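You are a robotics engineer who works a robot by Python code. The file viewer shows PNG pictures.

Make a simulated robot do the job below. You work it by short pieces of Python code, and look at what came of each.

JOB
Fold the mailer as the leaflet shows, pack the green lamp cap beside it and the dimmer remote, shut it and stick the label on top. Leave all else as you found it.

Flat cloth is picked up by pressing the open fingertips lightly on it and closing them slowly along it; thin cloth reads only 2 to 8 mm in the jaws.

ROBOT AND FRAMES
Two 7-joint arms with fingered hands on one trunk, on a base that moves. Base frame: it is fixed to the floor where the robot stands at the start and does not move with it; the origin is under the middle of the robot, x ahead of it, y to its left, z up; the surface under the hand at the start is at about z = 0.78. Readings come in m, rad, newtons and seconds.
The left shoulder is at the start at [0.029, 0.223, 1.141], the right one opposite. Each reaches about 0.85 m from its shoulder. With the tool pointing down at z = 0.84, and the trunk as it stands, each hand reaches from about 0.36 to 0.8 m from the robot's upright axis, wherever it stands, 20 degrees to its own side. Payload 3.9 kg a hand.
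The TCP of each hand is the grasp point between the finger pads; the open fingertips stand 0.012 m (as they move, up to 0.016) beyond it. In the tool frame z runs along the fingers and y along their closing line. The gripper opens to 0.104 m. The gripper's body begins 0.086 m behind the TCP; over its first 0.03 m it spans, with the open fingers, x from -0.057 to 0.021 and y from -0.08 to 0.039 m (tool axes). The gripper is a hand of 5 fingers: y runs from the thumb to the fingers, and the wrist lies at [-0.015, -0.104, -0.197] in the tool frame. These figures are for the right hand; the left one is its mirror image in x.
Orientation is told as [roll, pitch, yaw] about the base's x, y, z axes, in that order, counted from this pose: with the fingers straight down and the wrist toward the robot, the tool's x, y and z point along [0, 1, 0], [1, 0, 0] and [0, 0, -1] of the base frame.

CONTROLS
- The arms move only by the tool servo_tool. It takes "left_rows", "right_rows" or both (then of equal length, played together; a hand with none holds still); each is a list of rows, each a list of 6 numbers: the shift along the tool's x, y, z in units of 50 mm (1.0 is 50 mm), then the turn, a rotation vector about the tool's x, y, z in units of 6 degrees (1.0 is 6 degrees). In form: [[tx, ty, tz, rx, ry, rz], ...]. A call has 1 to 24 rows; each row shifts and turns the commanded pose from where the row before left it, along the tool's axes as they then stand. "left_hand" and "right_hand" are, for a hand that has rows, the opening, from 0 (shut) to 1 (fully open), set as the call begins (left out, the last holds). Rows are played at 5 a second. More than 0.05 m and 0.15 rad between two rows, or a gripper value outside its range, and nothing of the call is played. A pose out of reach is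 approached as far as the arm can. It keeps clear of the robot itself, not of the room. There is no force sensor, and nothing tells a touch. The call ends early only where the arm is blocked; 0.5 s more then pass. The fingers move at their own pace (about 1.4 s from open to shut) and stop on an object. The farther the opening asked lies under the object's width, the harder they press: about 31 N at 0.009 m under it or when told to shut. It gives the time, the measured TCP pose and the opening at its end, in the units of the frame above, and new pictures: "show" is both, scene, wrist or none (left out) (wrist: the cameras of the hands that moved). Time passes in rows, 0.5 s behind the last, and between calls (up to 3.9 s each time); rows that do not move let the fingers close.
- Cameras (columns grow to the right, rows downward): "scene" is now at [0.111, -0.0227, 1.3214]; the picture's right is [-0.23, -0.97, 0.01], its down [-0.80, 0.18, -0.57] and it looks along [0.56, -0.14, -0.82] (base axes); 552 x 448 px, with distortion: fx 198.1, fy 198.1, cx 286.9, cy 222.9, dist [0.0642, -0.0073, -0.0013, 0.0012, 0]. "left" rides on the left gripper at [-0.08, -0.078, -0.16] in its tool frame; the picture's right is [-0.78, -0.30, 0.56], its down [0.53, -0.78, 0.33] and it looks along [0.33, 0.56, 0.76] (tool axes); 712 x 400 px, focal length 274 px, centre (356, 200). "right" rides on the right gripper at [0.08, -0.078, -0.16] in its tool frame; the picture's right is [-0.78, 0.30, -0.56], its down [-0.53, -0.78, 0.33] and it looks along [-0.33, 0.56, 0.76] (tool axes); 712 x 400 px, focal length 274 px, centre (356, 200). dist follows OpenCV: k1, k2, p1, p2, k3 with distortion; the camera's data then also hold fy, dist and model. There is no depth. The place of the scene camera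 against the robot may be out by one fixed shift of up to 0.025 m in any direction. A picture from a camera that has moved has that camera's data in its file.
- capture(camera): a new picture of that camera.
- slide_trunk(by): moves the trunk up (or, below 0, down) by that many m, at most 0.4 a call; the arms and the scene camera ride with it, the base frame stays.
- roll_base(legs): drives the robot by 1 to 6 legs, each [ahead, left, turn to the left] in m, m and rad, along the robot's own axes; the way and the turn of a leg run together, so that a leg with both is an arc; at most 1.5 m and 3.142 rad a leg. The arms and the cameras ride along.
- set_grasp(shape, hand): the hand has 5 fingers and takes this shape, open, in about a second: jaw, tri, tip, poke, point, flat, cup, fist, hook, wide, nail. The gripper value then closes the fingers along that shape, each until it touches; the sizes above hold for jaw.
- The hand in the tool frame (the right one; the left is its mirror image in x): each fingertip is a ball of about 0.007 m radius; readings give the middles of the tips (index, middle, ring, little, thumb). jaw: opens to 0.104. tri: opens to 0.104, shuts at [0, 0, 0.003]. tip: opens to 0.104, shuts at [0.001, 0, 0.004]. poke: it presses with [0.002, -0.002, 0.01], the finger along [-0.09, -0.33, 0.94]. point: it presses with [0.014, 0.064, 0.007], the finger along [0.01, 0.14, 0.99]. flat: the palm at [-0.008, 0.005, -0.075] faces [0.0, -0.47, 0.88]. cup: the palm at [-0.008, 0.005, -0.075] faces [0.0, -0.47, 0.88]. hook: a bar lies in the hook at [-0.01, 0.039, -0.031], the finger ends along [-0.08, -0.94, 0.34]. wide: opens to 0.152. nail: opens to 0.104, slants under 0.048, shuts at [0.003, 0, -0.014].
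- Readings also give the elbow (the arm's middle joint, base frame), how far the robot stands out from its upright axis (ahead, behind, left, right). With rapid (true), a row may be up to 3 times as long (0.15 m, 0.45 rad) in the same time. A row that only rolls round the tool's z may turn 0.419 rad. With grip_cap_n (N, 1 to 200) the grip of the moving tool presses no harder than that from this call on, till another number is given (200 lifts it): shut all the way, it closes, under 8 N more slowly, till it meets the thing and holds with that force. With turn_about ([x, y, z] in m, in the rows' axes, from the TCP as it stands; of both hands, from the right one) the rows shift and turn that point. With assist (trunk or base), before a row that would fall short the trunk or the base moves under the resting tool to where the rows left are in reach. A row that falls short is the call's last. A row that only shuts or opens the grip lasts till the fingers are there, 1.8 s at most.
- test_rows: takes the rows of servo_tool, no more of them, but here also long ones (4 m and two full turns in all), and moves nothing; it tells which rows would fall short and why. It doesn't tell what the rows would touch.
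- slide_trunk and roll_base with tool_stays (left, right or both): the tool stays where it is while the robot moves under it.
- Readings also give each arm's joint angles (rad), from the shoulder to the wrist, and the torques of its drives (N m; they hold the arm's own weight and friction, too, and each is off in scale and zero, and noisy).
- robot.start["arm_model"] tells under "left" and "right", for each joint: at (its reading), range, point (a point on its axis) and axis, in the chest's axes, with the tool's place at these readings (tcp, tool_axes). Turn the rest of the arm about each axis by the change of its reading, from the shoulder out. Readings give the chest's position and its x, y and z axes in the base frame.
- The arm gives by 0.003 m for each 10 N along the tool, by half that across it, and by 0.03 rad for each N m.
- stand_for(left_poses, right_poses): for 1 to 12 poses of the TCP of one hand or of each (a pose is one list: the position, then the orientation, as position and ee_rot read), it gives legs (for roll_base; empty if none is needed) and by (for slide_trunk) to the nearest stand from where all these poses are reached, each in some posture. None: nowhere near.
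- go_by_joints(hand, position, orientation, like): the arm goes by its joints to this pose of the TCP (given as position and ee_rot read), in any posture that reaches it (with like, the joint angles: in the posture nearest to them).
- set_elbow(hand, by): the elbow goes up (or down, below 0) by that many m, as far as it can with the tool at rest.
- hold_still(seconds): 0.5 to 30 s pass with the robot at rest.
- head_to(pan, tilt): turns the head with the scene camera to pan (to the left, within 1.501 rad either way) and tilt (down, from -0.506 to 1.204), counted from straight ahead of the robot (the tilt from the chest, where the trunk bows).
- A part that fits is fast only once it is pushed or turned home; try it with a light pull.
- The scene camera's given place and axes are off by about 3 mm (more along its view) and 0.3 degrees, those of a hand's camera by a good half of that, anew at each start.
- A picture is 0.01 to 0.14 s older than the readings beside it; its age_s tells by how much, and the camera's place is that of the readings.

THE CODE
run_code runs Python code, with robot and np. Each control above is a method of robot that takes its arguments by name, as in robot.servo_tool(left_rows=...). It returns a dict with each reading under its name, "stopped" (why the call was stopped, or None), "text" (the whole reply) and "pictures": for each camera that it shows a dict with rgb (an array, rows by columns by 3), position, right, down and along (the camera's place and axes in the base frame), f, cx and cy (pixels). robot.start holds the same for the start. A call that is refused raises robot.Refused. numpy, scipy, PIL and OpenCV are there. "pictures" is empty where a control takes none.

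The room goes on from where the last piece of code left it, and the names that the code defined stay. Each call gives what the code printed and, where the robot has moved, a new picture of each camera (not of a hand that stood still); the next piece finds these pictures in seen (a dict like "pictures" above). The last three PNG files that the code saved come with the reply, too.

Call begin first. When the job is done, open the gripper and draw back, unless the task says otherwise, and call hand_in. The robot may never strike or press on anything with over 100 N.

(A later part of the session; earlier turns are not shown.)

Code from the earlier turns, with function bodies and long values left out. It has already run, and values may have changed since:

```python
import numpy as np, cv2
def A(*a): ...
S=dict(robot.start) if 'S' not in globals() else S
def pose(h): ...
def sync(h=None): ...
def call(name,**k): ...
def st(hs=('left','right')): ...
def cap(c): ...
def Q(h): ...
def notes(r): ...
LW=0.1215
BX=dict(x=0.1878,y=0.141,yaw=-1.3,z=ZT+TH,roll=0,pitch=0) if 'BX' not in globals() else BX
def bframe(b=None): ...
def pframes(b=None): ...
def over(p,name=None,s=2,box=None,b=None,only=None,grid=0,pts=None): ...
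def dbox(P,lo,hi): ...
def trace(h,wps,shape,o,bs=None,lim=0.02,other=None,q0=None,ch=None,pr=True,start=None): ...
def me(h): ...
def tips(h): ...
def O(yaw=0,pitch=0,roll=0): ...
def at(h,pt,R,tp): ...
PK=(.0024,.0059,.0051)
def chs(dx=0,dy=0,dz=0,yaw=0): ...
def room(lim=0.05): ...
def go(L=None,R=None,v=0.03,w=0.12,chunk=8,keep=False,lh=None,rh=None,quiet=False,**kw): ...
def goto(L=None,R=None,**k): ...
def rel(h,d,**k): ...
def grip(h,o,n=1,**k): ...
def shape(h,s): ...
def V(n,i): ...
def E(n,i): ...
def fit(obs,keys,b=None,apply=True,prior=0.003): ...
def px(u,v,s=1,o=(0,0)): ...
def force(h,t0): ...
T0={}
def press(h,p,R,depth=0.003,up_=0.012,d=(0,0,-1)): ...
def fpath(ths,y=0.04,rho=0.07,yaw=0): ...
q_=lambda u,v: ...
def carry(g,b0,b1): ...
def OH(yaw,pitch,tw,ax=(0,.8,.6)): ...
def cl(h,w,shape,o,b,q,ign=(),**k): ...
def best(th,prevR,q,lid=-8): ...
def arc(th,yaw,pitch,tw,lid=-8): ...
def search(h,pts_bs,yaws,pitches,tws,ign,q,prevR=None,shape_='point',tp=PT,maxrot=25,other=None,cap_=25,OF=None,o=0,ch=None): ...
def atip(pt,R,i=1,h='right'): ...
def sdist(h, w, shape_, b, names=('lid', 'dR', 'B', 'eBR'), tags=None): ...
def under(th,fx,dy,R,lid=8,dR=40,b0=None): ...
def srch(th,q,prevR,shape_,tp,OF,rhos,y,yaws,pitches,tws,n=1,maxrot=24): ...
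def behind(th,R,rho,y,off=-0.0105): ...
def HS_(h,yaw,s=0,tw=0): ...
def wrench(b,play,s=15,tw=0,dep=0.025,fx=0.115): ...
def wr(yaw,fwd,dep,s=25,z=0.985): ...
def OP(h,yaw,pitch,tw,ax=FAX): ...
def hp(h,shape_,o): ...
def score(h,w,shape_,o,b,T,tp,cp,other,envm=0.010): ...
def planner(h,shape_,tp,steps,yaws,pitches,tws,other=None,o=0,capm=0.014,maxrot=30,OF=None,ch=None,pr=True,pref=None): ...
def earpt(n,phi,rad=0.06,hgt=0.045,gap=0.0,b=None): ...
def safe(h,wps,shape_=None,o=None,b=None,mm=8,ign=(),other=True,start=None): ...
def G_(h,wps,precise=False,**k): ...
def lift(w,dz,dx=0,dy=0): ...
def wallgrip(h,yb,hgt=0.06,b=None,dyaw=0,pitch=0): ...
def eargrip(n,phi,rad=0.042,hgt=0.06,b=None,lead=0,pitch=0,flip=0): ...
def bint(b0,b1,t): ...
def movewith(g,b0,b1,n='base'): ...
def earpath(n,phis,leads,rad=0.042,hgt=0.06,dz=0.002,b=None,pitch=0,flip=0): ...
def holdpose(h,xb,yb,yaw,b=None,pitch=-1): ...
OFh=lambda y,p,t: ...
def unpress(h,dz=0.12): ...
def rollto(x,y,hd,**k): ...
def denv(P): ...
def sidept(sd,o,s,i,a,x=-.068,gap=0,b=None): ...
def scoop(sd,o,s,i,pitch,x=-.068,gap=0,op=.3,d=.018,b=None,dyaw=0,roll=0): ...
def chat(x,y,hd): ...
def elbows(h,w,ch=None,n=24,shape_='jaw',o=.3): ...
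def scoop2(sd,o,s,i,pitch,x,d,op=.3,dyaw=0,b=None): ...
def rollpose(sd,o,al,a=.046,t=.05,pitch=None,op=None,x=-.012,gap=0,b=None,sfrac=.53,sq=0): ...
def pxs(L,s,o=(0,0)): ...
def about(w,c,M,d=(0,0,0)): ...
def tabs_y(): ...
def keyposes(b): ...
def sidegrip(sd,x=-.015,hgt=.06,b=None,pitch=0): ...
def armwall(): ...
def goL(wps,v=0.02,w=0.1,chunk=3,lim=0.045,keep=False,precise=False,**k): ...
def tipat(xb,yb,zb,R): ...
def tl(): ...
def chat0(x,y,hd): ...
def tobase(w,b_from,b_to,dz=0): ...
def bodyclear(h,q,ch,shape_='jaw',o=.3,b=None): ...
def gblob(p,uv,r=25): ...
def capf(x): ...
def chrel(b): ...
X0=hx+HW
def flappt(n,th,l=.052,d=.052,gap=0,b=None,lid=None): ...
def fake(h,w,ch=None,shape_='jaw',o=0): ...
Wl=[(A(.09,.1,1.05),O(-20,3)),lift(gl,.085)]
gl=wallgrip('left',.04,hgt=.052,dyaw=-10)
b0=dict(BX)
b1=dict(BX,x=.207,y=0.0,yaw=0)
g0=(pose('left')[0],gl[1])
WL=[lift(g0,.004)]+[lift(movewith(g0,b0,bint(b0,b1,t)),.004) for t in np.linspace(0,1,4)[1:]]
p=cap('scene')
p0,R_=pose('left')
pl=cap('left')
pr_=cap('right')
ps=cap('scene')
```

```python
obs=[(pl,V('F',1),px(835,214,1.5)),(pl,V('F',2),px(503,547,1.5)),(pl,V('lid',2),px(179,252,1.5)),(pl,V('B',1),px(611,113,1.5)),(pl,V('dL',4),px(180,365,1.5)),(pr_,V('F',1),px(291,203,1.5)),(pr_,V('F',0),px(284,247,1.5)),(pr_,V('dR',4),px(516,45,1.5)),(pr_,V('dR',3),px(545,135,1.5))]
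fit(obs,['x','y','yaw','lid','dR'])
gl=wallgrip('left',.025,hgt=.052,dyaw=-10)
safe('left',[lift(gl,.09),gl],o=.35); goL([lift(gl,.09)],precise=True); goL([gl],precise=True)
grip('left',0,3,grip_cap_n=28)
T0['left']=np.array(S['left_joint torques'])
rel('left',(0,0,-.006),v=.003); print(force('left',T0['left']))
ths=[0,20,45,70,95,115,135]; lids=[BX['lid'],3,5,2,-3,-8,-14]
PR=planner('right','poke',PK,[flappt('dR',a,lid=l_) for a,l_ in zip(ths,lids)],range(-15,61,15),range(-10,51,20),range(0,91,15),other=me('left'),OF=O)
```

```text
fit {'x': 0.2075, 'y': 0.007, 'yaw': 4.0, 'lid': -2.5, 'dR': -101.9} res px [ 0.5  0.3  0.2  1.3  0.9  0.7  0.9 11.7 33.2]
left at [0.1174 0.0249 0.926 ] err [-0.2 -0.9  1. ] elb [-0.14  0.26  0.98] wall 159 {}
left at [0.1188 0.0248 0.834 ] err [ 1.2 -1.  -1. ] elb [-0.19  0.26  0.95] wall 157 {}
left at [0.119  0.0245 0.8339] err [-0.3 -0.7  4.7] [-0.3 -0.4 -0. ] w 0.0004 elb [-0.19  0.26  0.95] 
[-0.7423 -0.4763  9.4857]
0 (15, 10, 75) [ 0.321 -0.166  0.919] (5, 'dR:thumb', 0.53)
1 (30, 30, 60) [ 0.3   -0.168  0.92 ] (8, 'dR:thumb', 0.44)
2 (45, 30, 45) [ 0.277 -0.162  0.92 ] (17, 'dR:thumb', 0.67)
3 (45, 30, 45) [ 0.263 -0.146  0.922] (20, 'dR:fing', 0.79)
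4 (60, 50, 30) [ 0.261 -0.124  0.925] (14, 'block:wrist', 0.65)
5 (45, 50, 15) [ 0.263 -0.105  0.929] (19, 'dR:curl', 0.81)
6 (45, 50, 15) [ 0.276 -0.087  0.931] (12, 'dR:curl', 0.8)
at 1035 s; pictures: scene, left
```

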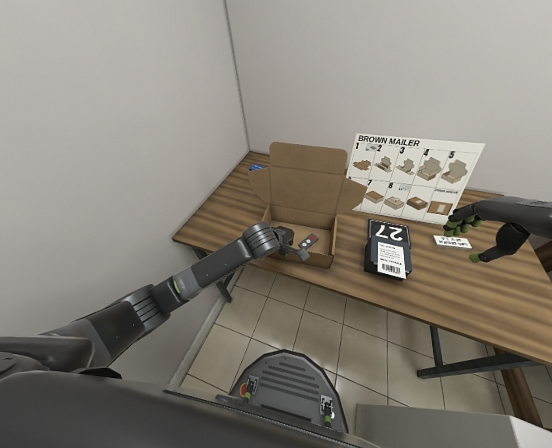

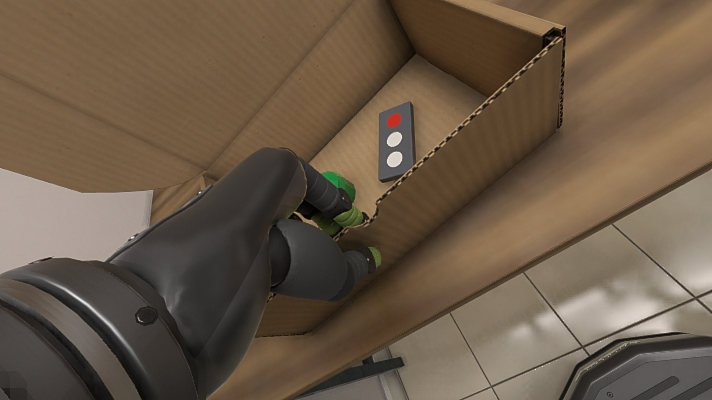

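```python
BX['dR']=-2
ex,ey=bframe()[1][:,0],bframe()[1][:,1]
shape('right','poke'); print(S['right_fingertips'],S['right_width'])
GR=[(15,10,75),(30,25,60),(42,30,45),(45,30,42),(45,42,28),(45,48,15),(45,50,12)]
stepsR=[flappt('dR',a,lid=l_) for a,l_ in zip(ths,lids)]
PR=[at('right',s_[0],O(*g),PK) for s_,g in zip(stepsR,GR)]
pre=(PR[0][0]+ex*.014,PR[0][1])
Wa=[(A(.24,-.29,1.02),O(20,10,55)),(pre[0]-ey*.06+A(0,0,.02),pre[1]),pre]
q=trace('right',Wa,'poke',0,other=me('left'),lim=.03)
trace('right',PR,'poke',0,bs=[s_[1] for s_ in stepsR],other=me('left'),q0=q,start=pre,lim=.03)
```

```text
[[0.0032, -0.0012, 0.0021], [-0.0094, -0.0046, -0.0453], [-0.0243, -0.0065, -0.0515], [-0.0381, -0.009, -0.0559], [0.0135, 0.0019, -0.0357]] 0.0
0 [ 0.24 -0.29  1.02] e 0.000 m 0.34 [ 0.7  0.9 -0.5  1.4  2.  -1.  -0.1] {}
1 [ 0.339 -0.224  0.939] e 0.001 m 0.09 [ 1.1  0.3 -0.4  0.1  2.1 -1.3 -0.7] {'dR:fing': 28}
2 [ 0.335 -0.165  0.919] e 0.000 m 0.12 [ 1.   0.3 -0.4  0.3  2.1 -1.2 -0.6] {'dR:fing': 10, 'dR:thumb': 2, 'dR:curl': 22, 'block:wrist': 17}
0 [ 0.321 -0.166  0.919] e 0.000 m 0.53 [ 0.8  0.3 -0.4  0.6  2.1 -1.1 -0.5] {'dR:fing': -1, 'dR:curl': 16, 'dR:thumb': 5, 'block:wrist': 17}
1 [ 0.299 -0.168  0.92 ] e 0.000 m 0.49 [ 0.9  0.3 -0.5  0.5  2.1 -1.2 -0.9] {'dR:fing': 0, 'dR:curl': 23, 'dR:thumb': 7}
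2 [ 0.277 -0.161  0.92 ] e 0.000 m 0.65 [ 0.8  0.4 -0.5  0.8  2.  -1.2 -0.9] {'dR:fing': 0, 'dR:thumb': 15}
3 [ 0.263 -0.146  0.922] e 0.000 m 0.81 [ 0.8  0.4 -0.5  0.9  2.  -1.1 -0.9] {'dR:fing': 1, 'dR:curl': 26, 'dR:thumb': 25}
4 [ 0.259 -0.124  0.926] e 0.000 m 0.83 [ 0.6  0.4 -0.5  1.2  1.9 -0.8 -1. ] {'dR:fing': 1, 'dR:curl': 18, 'cab:upper': -17, 'cab:fore': -22}
5 [ 0.263 -0.105  0.93 ] e 0.000 m 0.81 [ 0.5  0.4 -0.5  1.4  1.8 -0.6 -1. ] {'lid:curl': 27, 'dR:fing': 1, 'dR:curl': 17, 'cab:upper': -49, 'cab:fore': -54}
6 [ 0.275 -0.087  0.931] e 0.000 m 0.75 [ 0.5  0.3 -0.5  1.4  1.8 -0.5 -1.1] {'lid:curl': 18, 'dR:fing': 0, 'dR:curl': 15, 'cab:upper': -43, 'cab:fore': -48}
at 1037 s; pictures: scene, right
```

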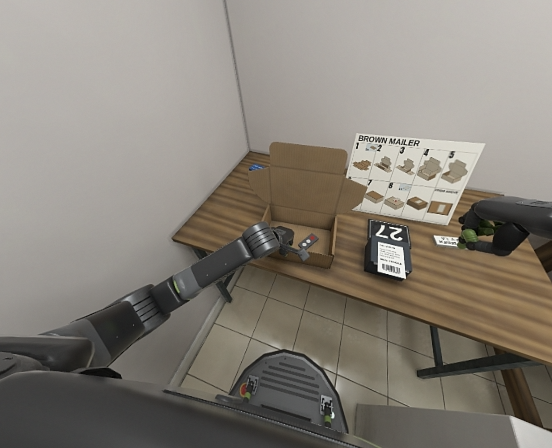

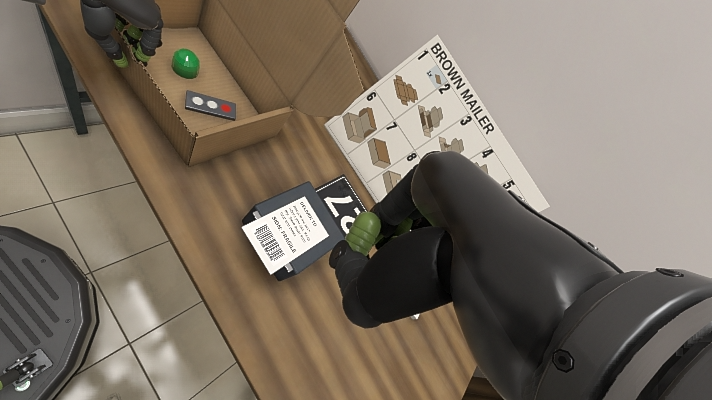

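```python
for o in (1,.5):
    grip('right',o,1); print(o,S['right_fingertips'],S['right_width'])
rel('left',(0,0,.001),v=.003); grip('left',.35,2)
r=call('roll_base',legs=[[.045,.0,0.0]],tool_stays='left'); print(notes(r)); sync(); st()
```

```text
1 [[0.0031, -0.001, 0.0025], [-0.0092, -0.003, -0.047], [-0.0246, -0.0072, -0.0549], [-0.0372, -0.0087, -0.0609], [0.0059, -0.0029, -0.0407]] 0.0
0.5 [[0.0031, -0.001, 0.0025], [-0.0092, -0.003, -0.047], [-0.0246, -0.0072, -0.0549], [-0.0372, -0.0087, -0.0609], [0.0059, -0.0029, -0.0407]] 0.0
left at [0.1192 0.0241 0.8341] err [-0.1  0.  -0.9] [ 0.1 -0.   0. ] w 0.0004 elb [-0.19  0.26  0.95] 
[]
left p [0.118  0.0243 0.8302] rpy [-0.1  0.1 -6.1] w 0.0373 jaw q [ 0.38  0.47 -0.85  2.07  0.16 -1.44  0.77] elb [-0.171  0.278  0.944]
right p [ 0.1414 -0.3444  1.0781] rpy [-0.1 -2.8 30.5] w 0.0 poke q [ 0.76  1.42 -0.49  2.26  1.41 -1.19  0.37] elb [-0.148 -0.627  1.189]
t 1046.8 base [-0.2679, -0.092, 0.1] chest [-0.2929, -0.0943, 1.2191]
at 1047 s; pictures: scene, right, left
```

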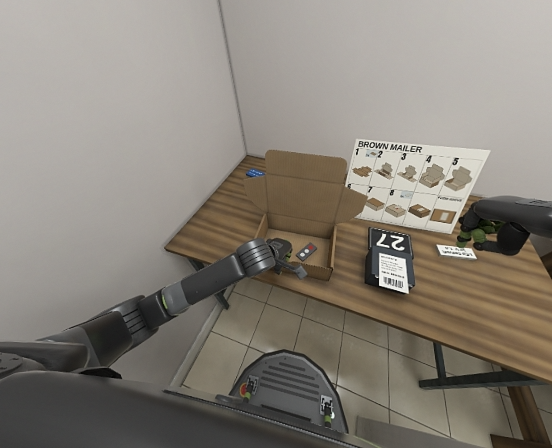

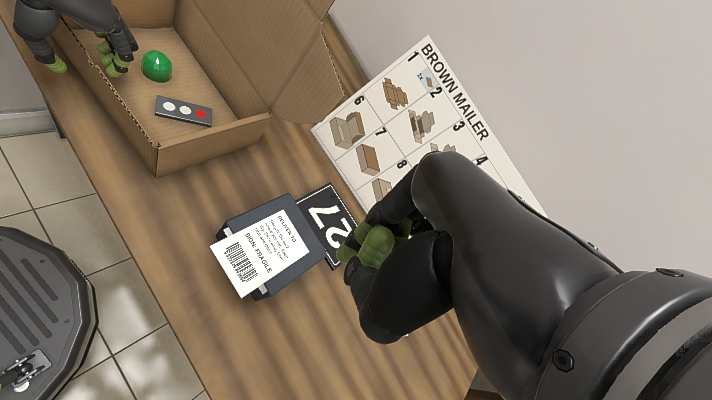

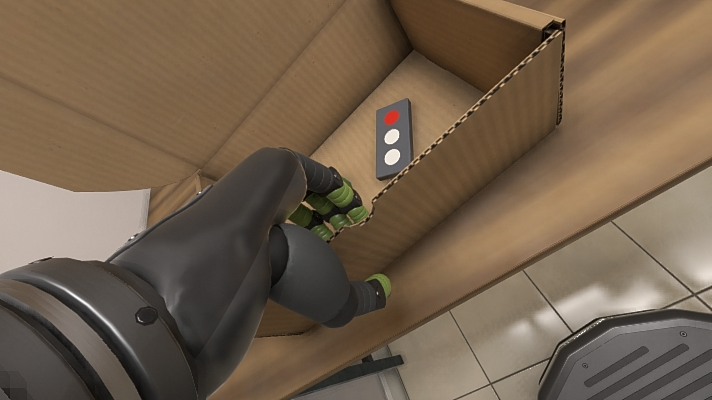

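```python
goL([gl],precise=True); grip('left',0,3,grip_cap_n=28)
T0['left']=np.array(S['left_joint torques'])
rel('left',(0,0,-.007),v=.003); print(force('left',T0['left']))
PK2=(.0031,-.001,.0025)
def prefw(g,k):
    wz=.92+(O(*g)@A(-.015,-.104,-.197))[2]; return max(0,1.02-wz)*300
PR=planner('right','poke',PK2,stepsR,range(-15,61,15),range(-20,41,15),range(0,76,15),other=me('left'),OF=O,pref=prefw)
pre=(PR[0][0]+ex*.014,PR[0][1])
Wa=[(A(.25,-.28,1.02),PR[0][1]),(pre[0]-ey*.06+A(0,0,.02),pre[1]),pre]
q=trace('right',Wa,'poke',0,other=me('left'),lim=.03)
trace('right',PR,'poke',0,bs=[s_[1] for s_ in stepsR],other=me('left'),q0=q,start=pre,lim=.03)
```

```text
left at [0.1196 0.025  0.8363] err [ 2.  -0.8  1.3] elb [-0.16  0.28  0.95] wall 141 {}
left at [0.1195 0.0248 0.8359] err [0.  0.  6.2] [ 0.1 -0.6  0. ] w 0.0001 elb [-0.17  0.28  0.95] 
[ 0.2087  1.5472 11.0373]
0 (60, -5, 30) [ 0.329 -0.16   0.922] (-4, 'dR:thumb', 0.34)
1 (45, -20, 45) [ 0.305 -0.163  0.922] (7, 'dR:thumb', 0.44)
2 (45, -20, 45) [ 0.281 -0.156  0.921] (14, 'dR:thumb', 0.49)
3 (30, -20, 45) [ 0.267 -0.141  0.922] (15, 'dR:fing', 0.67)
4 (15, -20, 45) [ 0.262 -0.12   0.927] (12, 'dR:fing', 0.8)
5 (0, -20, 45) [ 0.266 -0.101  0.93 ] (11, 'dR:fing', 0.86)
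6 (-15, -20, 45) [ 0.278 -0.084  0.932] (11, 'dR:fing', 0.82)
0 [ 0.25 -0.28  1.02] e 0.000 m 0.34 [ 1.1  0.7 -0.7  1.2  1.7 -1.7 -0.4] {}
1 [ 0.347 -0.219  0.942] e 0.010 m 0.32 [ 1.3  0.3 -0.8  0.4  1.6 -1.6 -0.8] {'dR:fing': 26}
2 [ 0.343 -0.159  0.922] e 0.019 m 0.29 [ 1.3  0.2 -0.9  0.3  1.7 -1.5 -0.8] {'dR:fing': 15, 'dR:thumb': 7}
0 [ 0.329 -0.16   0.922] e 0.000 m 0.33 [ 1.3  0.2 -0.9  0.4  1.7 -1.5 -0.7] {'dR:fing': 3, 'dR:palm': 25, 'dR:curl': 21, 'dR:thumb': -4}
1 [ 0.305 -0.163  0.922] e 0.000 m 0.35 [ 1.2  0.3 -0.9  0.5  1.7 -1.5 -0.2] {'dR:fing': 1, 'dR:curl': 29, 'dR:thumb': 7}
2 [ 0.281 -0.156  0.921] e 0.000 m 0.52 [ 1.1  0.4 -0.9  0.8  1.7 -1.5 -0.1] {'dR:fing': -1, 'dR:thumb': 14}
3 [ 0.267 -0.141  0.922] e 0.000 m 0.65 [ 1.   0.5 -0.9  1.2  1.6 -1.2  0.3] {'lid:fing': 28, 'dR:fing': -1, 'dR:curl': 29, 'dR:thumb': 15}
4 [ 0.262 -0.12   0.927] e 0.000 m 0.86 [ 0.9  0.6 -0.9  1.4  1.4 -1.1  0.8] {'lid:fing': 24, 'lid:curl': 24, 'dR:fing': -2, 'dR:palm': 30, 'dR:curl': 22, 'dR:thumb': 16}
5 [ 0.266 -0.101  0.93 ] e 0.000 m 0.91 [ 0.9  0.6 -1.   1.6  1.1 -1.   1.2] {'lid:fing': 23, 'lid:curl': 21, 'dR:fing': -3, 'dR:palm': 29, 'dR:curl': 18, 'dR:thumb': 18}
6 [ 0.278 -0.084  0.932] e 0.000 m 0.83 [ 0.9  0.6 -1.   1.7  0.8 -1.   1.7] {'lid:fing': 23, 'lid:curl': 18, 'dR:fing': -4, 'dR:palm': 29, 'dR:curl': 15, 'dR:thumb': 21}
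at 1051 s; pictures: scene, left
```

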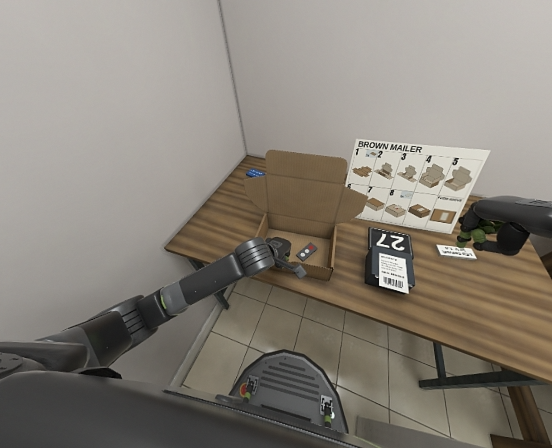

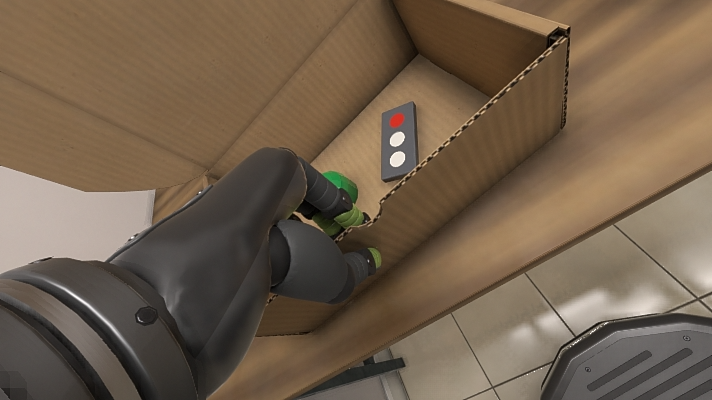

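```python
GR=[(22,12,66),(30,10,56),(35,5,48),(32,0,44),(25,0,40),(15,0,35),(5,0,30)]
PR=[at('right',s_[0],O(*g),PK2) for s_,g in zip(stepsR,GR)]
pre=(PR[0][0]+ex*.012,PR[0][1])
Wa=[(A(.25,-.28,1.02),PR[0][1]),(pre[0]-ey*.05+A(0,0,.02),pre[1]),pre]
q=trace('right',Wa,'poke',0,other=me('left'),lim=.04)
trace('right',PR,'poke',0,bs=[s_[1] for s_ in stepsR],other=me('left'),q0=q,start=pre,lim=.04)
```

```text
0 [ 0.25 -0.28  1.02] e 0.000 m 0.35 [ 0.6  0.9 -0.4  1.4  2.3 -1.  -0.2] {'cab:fore': 40}
1 [ 0.343 -0.211  0.94 ] e 0.000 m 0.62 [ 0.8  0.5 -0.6  0.8  2.1 -1.1 -0.5] {'cab:fore': 39, 'dR:fing': 19, 'dR:thumb': 38}
2 [ 0.339 -0.161  0.92 ] e 0.000 m 0.72 [ 0.8  0.4 -0.6  0.8  2.1 -1.  -0.5] {'dR:fing': 14, 'dR:curl': 23, 'dR:thumb': -1}
0 [ 0.327 -0.162  0.92 ] e 0.000 m 0.74 [ 0.8  0.5 -0.6  0.9  2.1 -1.  -0.4] {'dR:fing': 5, 'dR:palm': 36, 'dR:curl': 16, 'dR:thumb': -2}
1 [ 0.304 -0.163  0.921] e 0.000 m 0.79 [ 0.8  0.5 -0.7  1.   2.  -1.  -0.4] {'dR:fing': 3, 'dR:curl': 24, 'dR:thumb': 0}
2 [ 0.281 -0.156  0.921] e 0.000 m 0.91 [ 0.8  0.6 -0.8  1.2  1.9 -1.  -0.2] {'lid:fing': 39, 'dR:fing': 0, 'dR:curl': 31, 'dR:thumb': 10}
3 [ 0.267 -0.14   0.923] e 0.000 m 1.03 [ 0.9  0.7 -0.9  1.4  1.7 -0.9  0.1] {'lid:fing': 33, 'lid:curl': 32, 'dR:fing': -2, 'dR:palm': 38, 'dR:curl': 28, 'dR:thumb': 16}
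4 [ 0.263 -0.119  0.928] e 0.000 m 0.99 [ 0.9  0.7 -1.   1.5  1.5 -0.8  0.4] {'lid:fing': 26, 'lid:palm': 29, 'lid:curl': 18, 'dR:fing': -3, 'dR:palm': 23, 'dR:curl': 14, 'dR:thumb': 18}
5 [ 0.267 -0.101  0.931] e 0.000 m 0.86 [ 0.9  0.7 -1.1  1.7  1.1 -0.8  0.9] {'lid:fing': 24, 'lid:palm': 24, 'lid:curl': 12, 'dR:fing': -4, 'dR:palm': 16, 'dR:curl': 6, 'dR:thumb': 16}
6 [ 0.28  -0.084  0.933] e 0.000 m 0.83 [ 1.   0.6 -1.1  1.7  0.8 -1.   1.2] {'lid:fing': 25, 'lid:palm': 26, 'lid:curl': 9, 'dR:fing': -5, 'dR:palm': 14, 'dR:curl': 1, 'dR:thumb': 17}
at 1051 s; pictures: none, as the robot has not moved
```

```python
LDs=[(.062,.06),(.06,.058),(.058,.056),(.056,.055),(.055,.054),(.055,.054),(.055,.054)]
stepsR=[flappt('dR',a,l=ld[0],d=ld[1],lid=l_) for a,l_,ld in zip(ths,lids,LDs)]
GR=[(28,16,66),(32,10,57),(35,2,50),(30,-5,46),(20,-10,45),(8,-12,45),(-5,-12,45)]
PR=[at('right',s_[0],O(*g),PK2) for s_,g in zip(stepsR,GR)]
pre=(PR[0][0]+ex*.010,PR[0][1])
Wa=[(A(.25,-.28,1.02),PR[0][1]),(pre[0]-ey*.05+A(0,0,.02),pre[1]),pre]
q=trace('right',Wa,'poke',0,other=me('left'),lim=.03)
trace('right',PR,'poke',0,bs=[s_[1] for s_ in stepsR],other=me('left'),q0=q,start=pre,lim=.03)
go(R=Wa[:1],chunk=4); st('right')
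safe('right',Wa[1:],mm=10,ign=('dR',))
goto(R=Wa[1:],v=.015,chunk=4); st('right')
p=cap('right'); over(p,'a.png',1.5)
```

```text
0 [ 0.25 -0.28  1.02] e 0.000 m 0.36 [ 0.6  0.8 -0.4  1.3  2.3 -1.2 -0.3] {}
1 [ 0.343 -0.218  0.95 ] e 0.000 m 0.49 [ 1.   0.4 -0.6  0.5  2.2 -1.3 -0.6] {'dR:fing': 24}
2 [ 0.339 -0.168  0.93 ] e 0.000 m 0.52 [ 0.9  0.4 -0.6  0.6  2.2 -1.2 -0.6] {'dR:fing': 12, 'dR:thumb': 2, 'dR:curl': 24}
0 [ 0.329 -0.169  0.93 ] e 0.000 m 0.66 [ 0.9  0.4 -0.6  0.7  2.2 -1.2 -0.6] {'dR:fing': 5, 'dR:curl': 18, 'dR:thumb': 1}
1 [ 0.303 -0.169  0.929] e 0.000 m 0.75 [ 0.8  0.5 -0.7  1.   2.  -1.1 -0.4] {'dR:fing': 3, 'dR:curl': 25, 'dR:thumb': 2}
2 [ 0.278 -0.159  0.926] e 0.000 m 0.88 [ 0.9  0.6 -0.8  1.2  1.9 -1.1 -0.2] {'dR:fing': 0, 'dR:thumb': 11}
3 [ 0.264 -0.142  0.927] e 0.000 m 1.01 [ 0.9  0.7 -0.9  1.3  1.7 -1.   0.2] {'dR:fing': -2, 'dR:curl': 29, 'dR:thumb': 16}
4 [ 0.261 -0.119  0.93 ] e 0.000 m 1.03 [ 0.9  0.7 -1.   1.5  1.5 -0.9  0.6] {'lid:fing': 26, 'lid:curl': 22, 'dR:fing': -3, 'dR:palm': 28, 'dR:curl': 18, 'dR:thumb': 18}
5 [ 0.266 -0.1    0.934] e 0.000 m 0.92 [ 1.   0.7 -1.1  1.6  1.2 -0.8  1. ] {'lid:fing': 23, 'lid:palm': 27, 'lid:curl': 16, 'dR:fing': -4, 'dR:palm': 24, 'dR:curl': 12, 'dR:thumb': 19}
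6 [ 0.278 -0.082  0.935] e 0.000 m 0.84 [ 0.9  0.6 -1.1  1.7  0.9 -0.9  1.5] {'lid:fing': 23, 'lid:palm': 27, 'lid:curl': 12, 'dR:fing': -5, 'dR:palm': 24, 'dR:curl': 8, 'dR:thumb': 21}
right at [ 0.2479 -0.2792  1.0211] err [-2.1  0.8  1.1] [-0.1 -0.3  0.1] w 0.0 elb [-0.07 -0.53  1.04] {'right:cab': 39}
right p [ 0.2479 -0.2792  1.0211] rpy [ 65.8 -16.2  28.2] w 0.0 poke q [ 0.6   0.82 -0.41  1.31  2.27 -1.18 -0.31] elb [-0.072 -0.533  1.037]
t 1054.9 base [-0.2679, -0.092, 0.1] chest [-0.2929, -0.0947, 1.2195]
right at [ 0.3402 -0.1684  0.9302] err [ 1.1 -0.   0.5] [0.  0.3 0.2] w 0.0 elb [ 0.03 -0.39  1.04] 
right p [ 0.3399 -0.1679  0.9284] rpy [ 65.9 -16.3  27.6] w 0.0 poke q [ 0.88  0.37 -0.53  0.61  2.12 -1.22 -0.62] elb [ 0.027 -0.398  1.034]
t 1060.6 base [-0.2679, -0.092, 0.1] chest [-0.2928, -0.0941, 1.2197]
at 1061 s; pictures: scene, right, a.png
```

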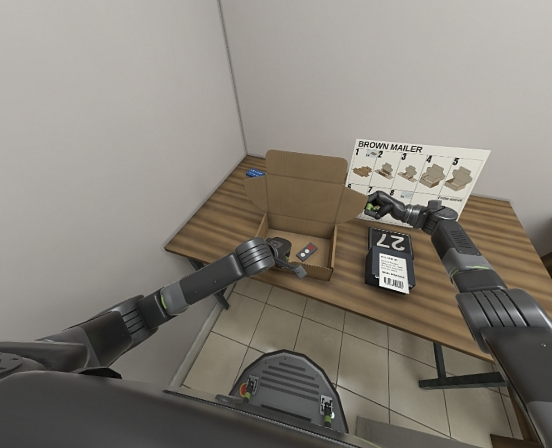

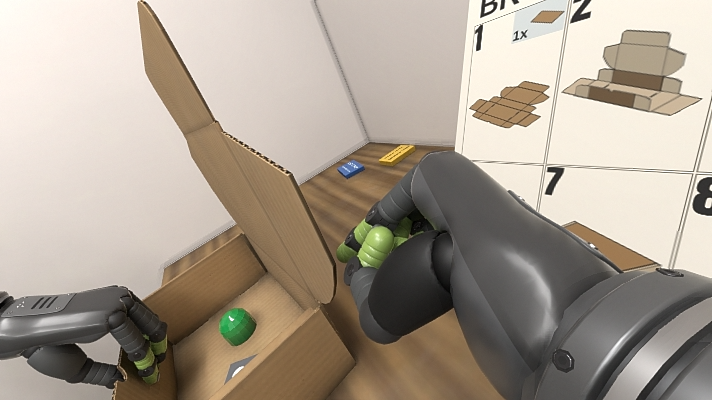

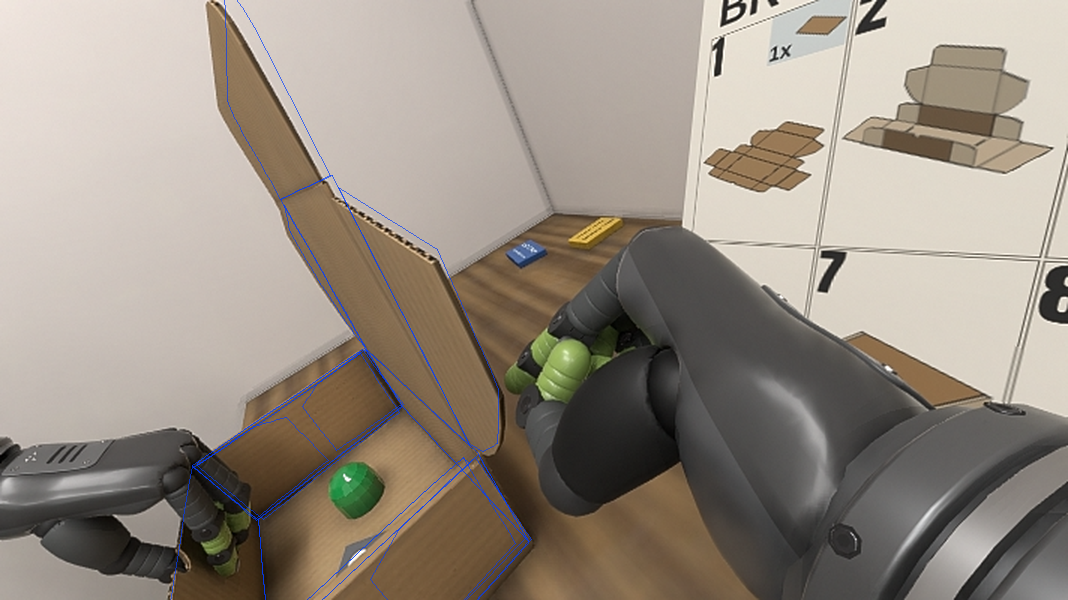

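```python
go(R=PR[:4],v=.007,w=.06,chunk=6)
p=cap('right'); over(p,'a.png',1.5,b=stepsR[3][1])
p2=cap('left'); over(p2,'b.png',1,b=stepsR[3][1])
```

```text
right at [ 0.2631 -0.1427  0.9255] err [-0.9 -0.9 -1.1] [ 0.   0.2 -0.2] w 0.0 elb [ 0.   -0.48  1.06]
at 1065 s; pictures: scene, right, a.png, b.png
```

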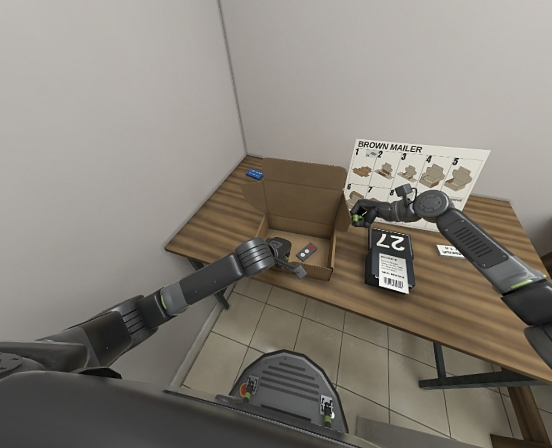

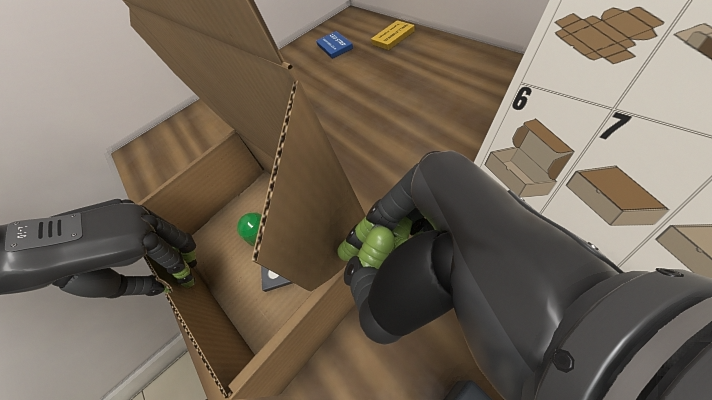

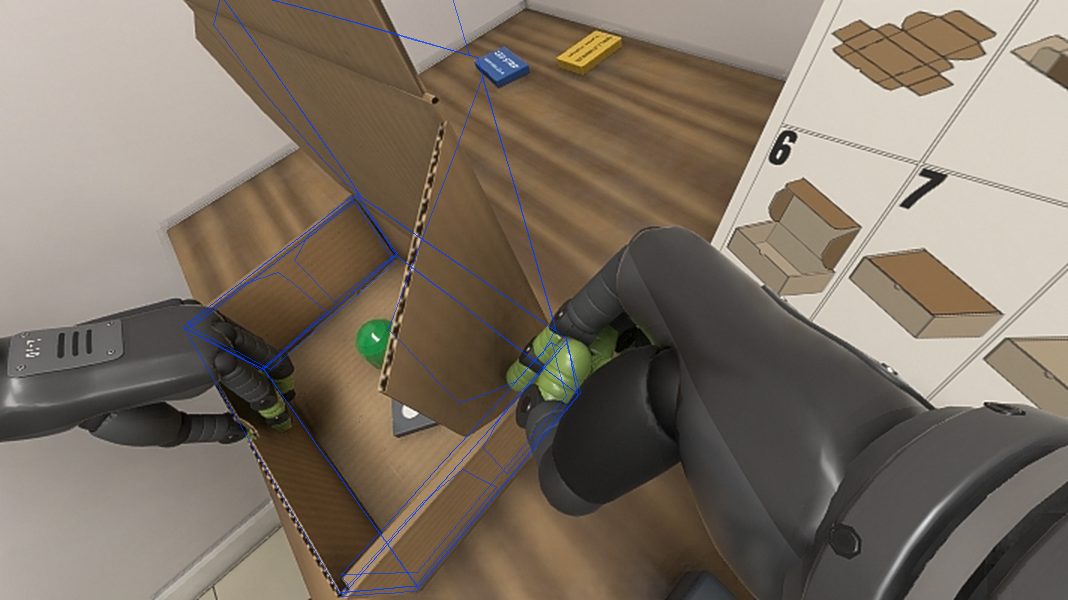

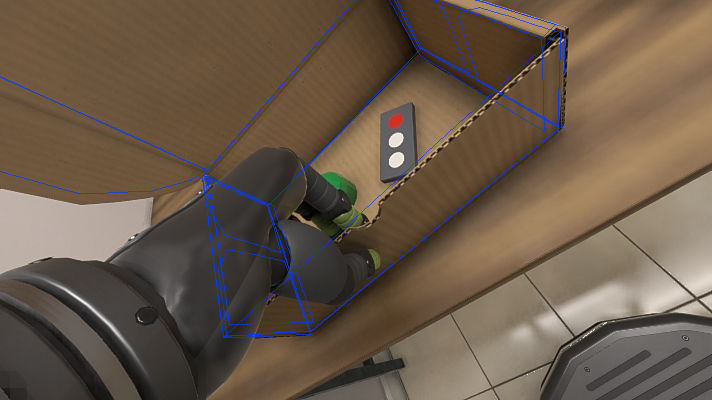

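```python
def tipon(h,n,i=0,b=None):
    t,R=pframes(b)[n]; l=(tips(h)[i]-t)@R; return np.array([l[0]-X0,abs(l[1])-LW,l[2]]).round(4)
BX.update(dR=65,lid=10)
fit([(p,V('dR',5),px(442,122,1.5)),(p,V('dR',4),px(383,392,1.5)),(p,V('lid',1),px(431,100,1.5)),(p,E('dR',3),px(460,432,1.5))],['lid','dR'])
print(tipon('right','dR')); over(p,'a.png',1.5)
```

```text
fit {'lid': 9.1, 'dR': 64.4} res px [5.  0.1 2.5 1.4]
[ 0.0579  0.0473 -0.0073]
at 1065 s; pictures: a.png
```

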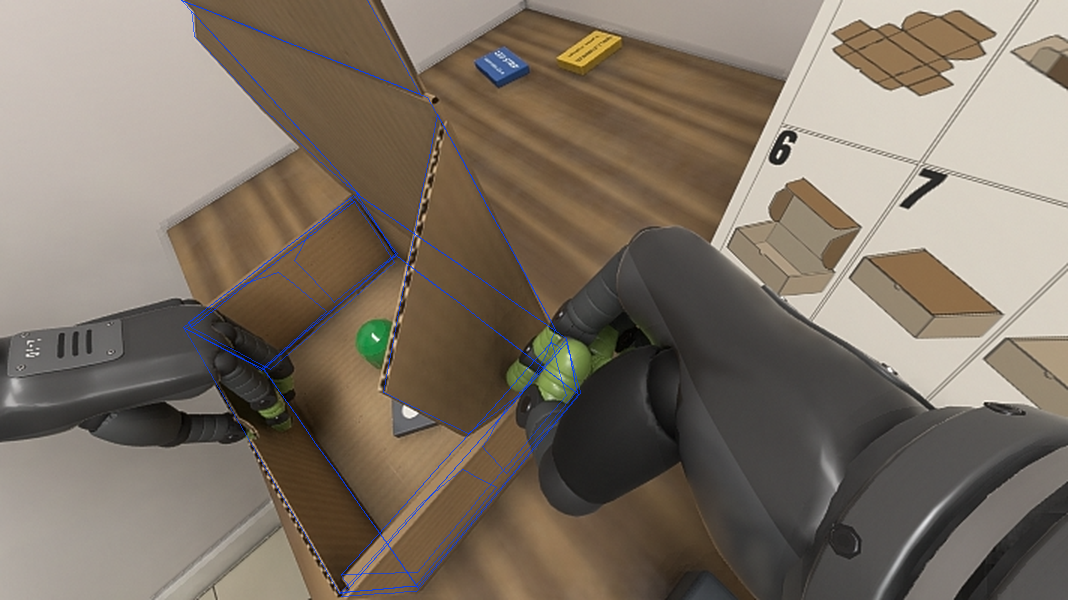

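```python
st2=[flappt('dR',a,l=.058,d=.047,lid=l_) for a,l_ in [(80,8),(98,5),(118,1)]]
G2=[(26,-7,46),(20,-10,45),(8,-12,45)]
P2=[at('right',s_[0],O(*g),PK2) for s_,g in zip(st2,G2)]
trace('right',P2,'poke',0,bs=[s_[1] for s_ in st2],other=me('left'),lim=.025)
go(R=P2,v=.007,w=.06,chunk=6)
BX.update(dR=118,lid=1)
p=cap('right'); over(p,'a.png',1.5)
p2=cap('left'); over(p2,'b.png',1)
```

```text
0 [ 0.261 -0.132  0.924] e 0.000 m 1.07 [ 0.9  0.7 -1.   1.4  1.6 -0.9  0.3] {'lid:fing': 24, 'dR:fing': -2, 'dR:thumb': 17}
1 [ 0.259 -0.118  0.926] e 0.000 m 1.03 [ 0.9  0.7 -1.   1.5  1.5 -0.9  0.6] {'lid:fing': 17, 'lid:curl': 17, 'dR:fing': -3, 'dR:curl': 16, 'dR:thumb': 18}
2 [ 0.263 -0.101  0.929] e 0.000 m 0.91 [ 0.9  0.7 -1.1  1.6  1.2 -0.8  1. ] {'lid:fing': 13, 'lid:palm': 20, 'lid:curl': 11, 'dR:fing': -4, 'dR:palm': 18, 'dR:curl': 9, 'dR:thumb': 16}
right at [ 0.2635 -0.1015  0.9296] err [ 0.2 -0.4  0.3] [-0.2 -0.1  0.4] w 0.0 elb [ 0.   -0.48  1.06]
at 1068 s; pictures: scene, right, a.png, b.png
```

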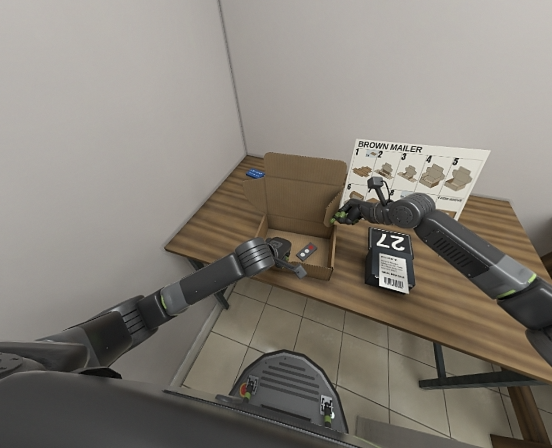

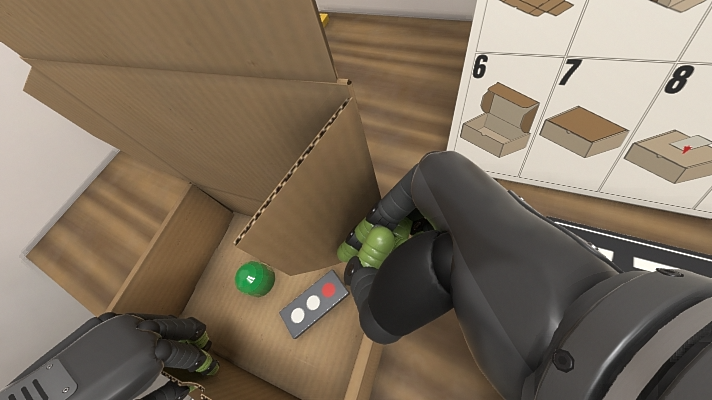

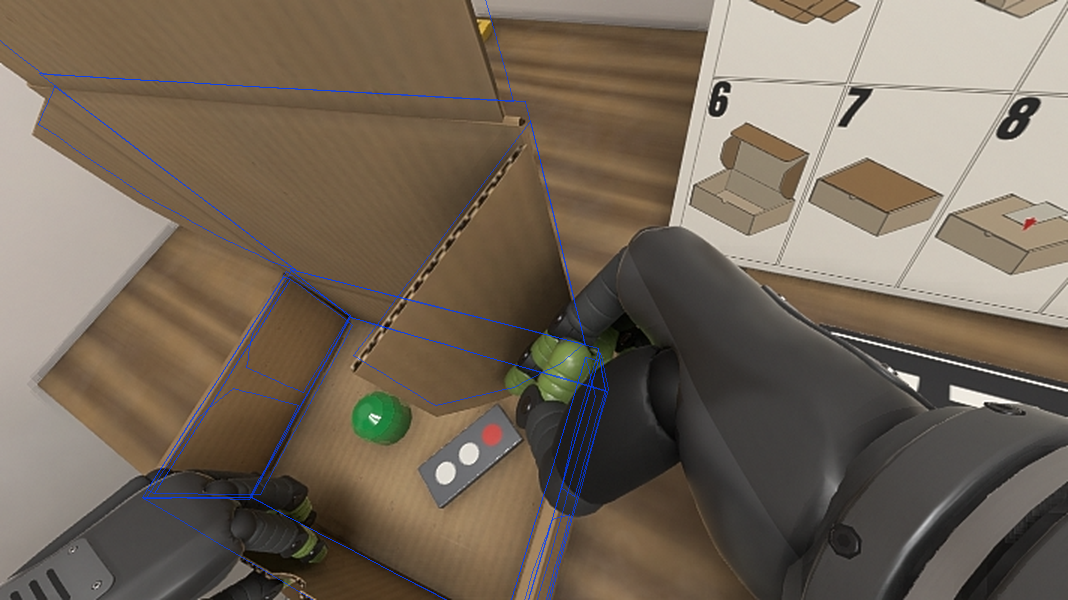

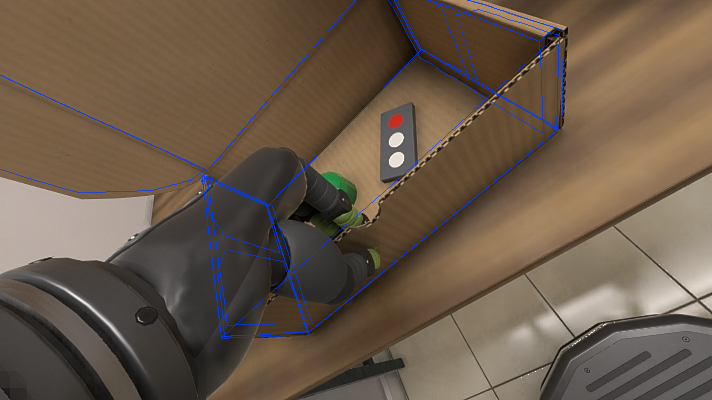

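```python
fit([(p,V('dR',5),px(525,146,1.5)),(p,V('dR',4),px(352,369,1.5)),(p,V('lid',1),px(522,124,1.5)),(p,V('dR',3),px(437,413,1.5))],['lid','dR'])
c=tipon('right','dR'); print(c)
st3=[flappt('dR',a,l=c[0],d=c[1],lid=l_) for a,l_ in [(128,1),(137,-2)]]
G3=[(2,-10,46),(-5,-8,48)]
P3=[at('right',s_[0],O(*g),PK2) for s_,g in zip(st3,G3)]
trace('right',P3,'poke',0,bs=[s_[1] for s_ in st3],other=me('left'),lim=.025)
go(R=P3,v=.005,w=.05,chunk=6)
BX.update(dR=137,lid=-2)
p=cap('right'); over(p,'a.png',1.5)
```

```text
fit {'lid': 3.2, 'dR': 118.3} res px [5.3 2.9 4.3 1.7]
[ 0.0582  0.0439 -0.0093]
0 [ 0.268 -0.095  0.929] e 0.000 m 0.85 [ 0.9  0.7 -1.   1.7  1.  -0.8  1.2] {'lid:fing': 10, 'lid:palm': 19, 'lid:curl': 9, 'dR:fing': -4, 'dR:palm': 18, 'dR:curl': 7, 'dR:thumb': 16}
1 [ 0.274 -0.089  0.931] e 0.000 m 0.79 [ 0.8  0.6 -1.   1.7  0.8 -0.8  1.5] {'lid:fing': 12, 'lid:palm': 22, 'lid:curl': 8, 'dR:fing': -5, 'dR:palm': 20, 'dR:curl': 6, 'dR:thumb': 18}
right at [ 0.2713 -0.0893  0.9321] err [-2.5 -0.8  1.3] [ 0.2  0.3 -0.3] w 0.0 elb [-0.01 -0.47  1.04]
at 1070 s; pictures: scene, right, a.png
```

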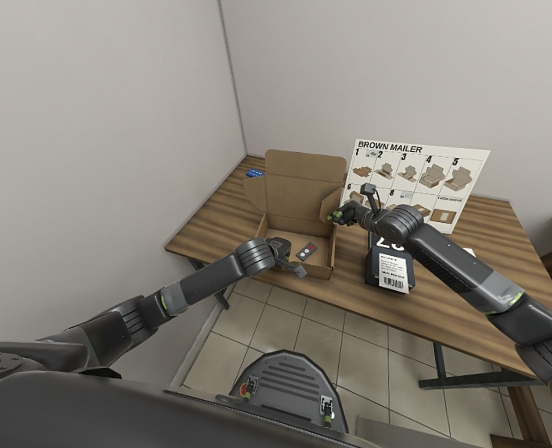

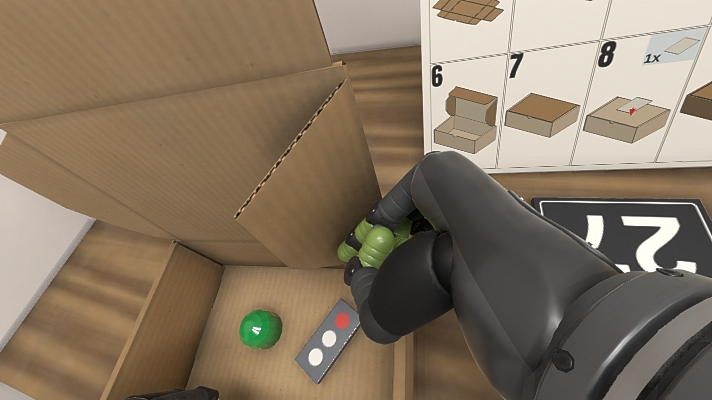

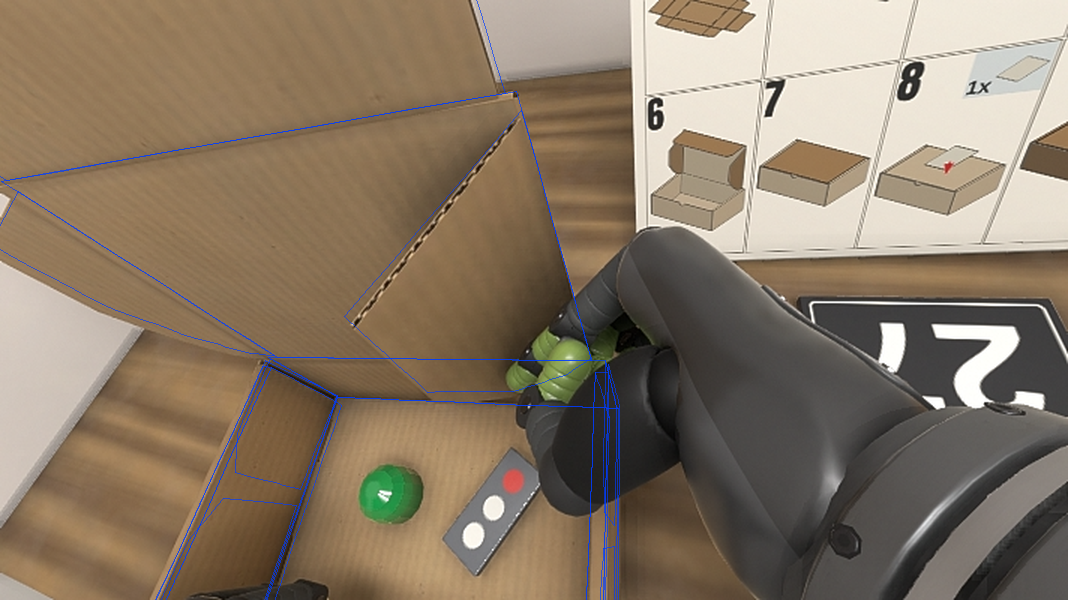

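```python
st4=[flappt('dR',a,l=c[0],d=c[1],lid=l_) for a,l_ in [(120,-1),(100,0),(80,0),(62,0)]]
P4=[at('right',s_[0],O(*g),PK2) for s_,g in zip(st4,[(5,-10,46),(15,-10,45),(20,-10,45),(20,-10,45)])]
go(R=P4,v=.008,w=.07,chunk=12)
BX.update(dR=92,lid=0)
p=cap('right'); over(p,'a.png',1.5)
```

```text
right at [ 0.2832 -0.1395  0.9278] err [ 3.5  2.9 -1.9] [ 0.1 -0.3 -0.1] w 0.0 elb [ 0.01 -0.48  1.07]
at 1072 s; pictures: scene, right, a.png
```

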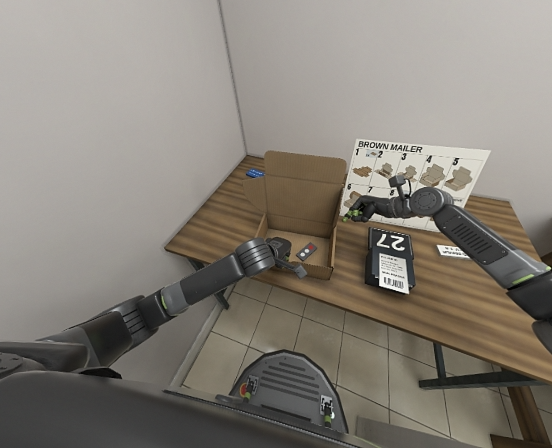

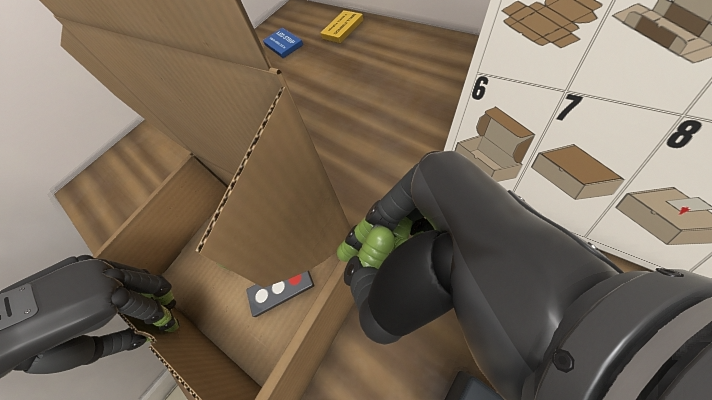

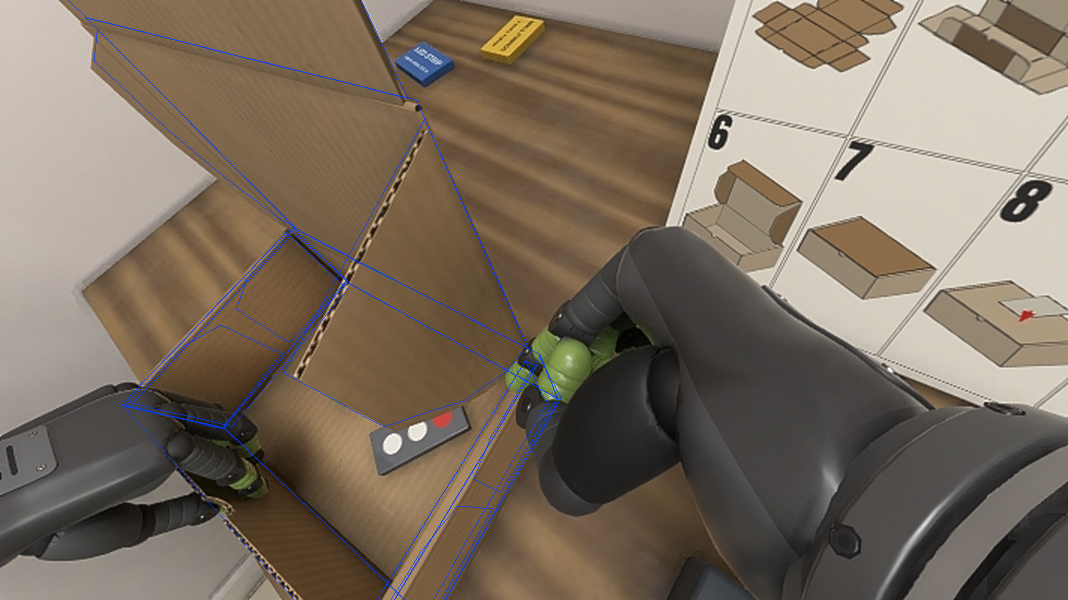

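```python
fit([(p,V('dR',5),px(423,128,1.5)),(p,V('dR',4),px(294,378,1.5)),(p,V('lid',1),px(417,107,1.5)),(p,V('dR',3),px(390,428,1.5))],['lid','dR'])
print(tipon('right','dR'))
st5=[flappt('dR',a,l=.056,d=.046,lid=l_) for a,l_ in [(85,0),(105,0),(125,-1),(136,-3),(143,-5)]]
G5=[(20,-10,45),(14,-10,45),(3,-10,46),(-4,-8,50),(-9,-6,53)]
P5=[at('right',s_[0],O(*g),PK2) for s_,g in zip(st5,G5)]
trace('right',P5,'poke',0,bs=[s_[1] for s_ in st5],other=me('left'),lim=.025)
go(R=P5,v=.006,w=.06,chunk=8)
BX.update(dR=141,lid=-5)
p=cap('right'); over(p,'a.png',1.5)
go(R=P5[::-1][1:]+[P4[-1]],v=.008,w=.07,chunk=16)
BX.update(dR=95,lid=0)
p2=cap('right'); over(p2,'b.png',1.5)
```

```text
fit {'lid': 0.3, 'dR': 89.6} res px [4.1 2.8 3.1 2.1]
[ 0.0566  0.0282 -0.0253]
0 [ 0.268 -0.128  0.928] e 0.000 m 1.06 [ 0.9  0.7 -1.   1.5  1.6 -0.9  0.5] {'lid:fing': 25, 'dR:fing': -2, 'dR:thumb': 16}
1 [ 0.264 -0.112  0.928] e 0.000 m 0.97 [ 0.9  0.7 -1.1  1.5  1.4 -0.8  0.8] {'lid:fing': 18, 'lid:curl': 17, 'dR:fing': -3, 'dR:palm': 25, 'dR:curl': 15, 'dR:thumb': 18}
2 [ 0.267 -0.096  0.929] e 0.000 m 0.85 [ 0.9  0.7 -1.1  1.7  1.1 -0.8  1.2] {'lid:fing': 13, 'lid:palm': 21, 'lid:curl': 10, 'dR:fing': -4, 'dR:palm': 19, 'dR:curl': 8, 'dR:thumb': 17}
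3 [ 0.273 -0.088  0.929] e 0.000 m 0.80 [ 0.8  0.7 -1.1  1.7  0.8 -0.7  1.5] {'lid:fing': 14, 'lid:palm': 23, 'lid:curl': 8, 'dR:fing': -5, 'dR:palm': 22, 'dR:curl': 6, 'dR:thumb': 20}
4 [ 0.278 -0.083  0.93 ] e 0.000 m 0.77 [ 0.8  0.6 -1.   1.7  0.6 -0.7  1.7] {'lid:fing': 15, 'lid:curl': 8, 'dR:fing': -5, 'dR:palm': 24, 'dR:curl': 6, 'dR:thumb': 22}
right at [ 0.2763 -0.0849  0.9298] err [-1.3 -2.1  0.1] [0.  0.1 0.2] w 0.0 elb [-0.02 -0.48  1.03] 
right at [ 0.2794 -0.1395  0.9304] err [-0.3  2.9  0.7] [-0.  -0.1 -0.3] w 0.0 elb [ 0.01 -0.49  1.08]
at 1079 s; pictures: scene, right, a.png, b.png
```

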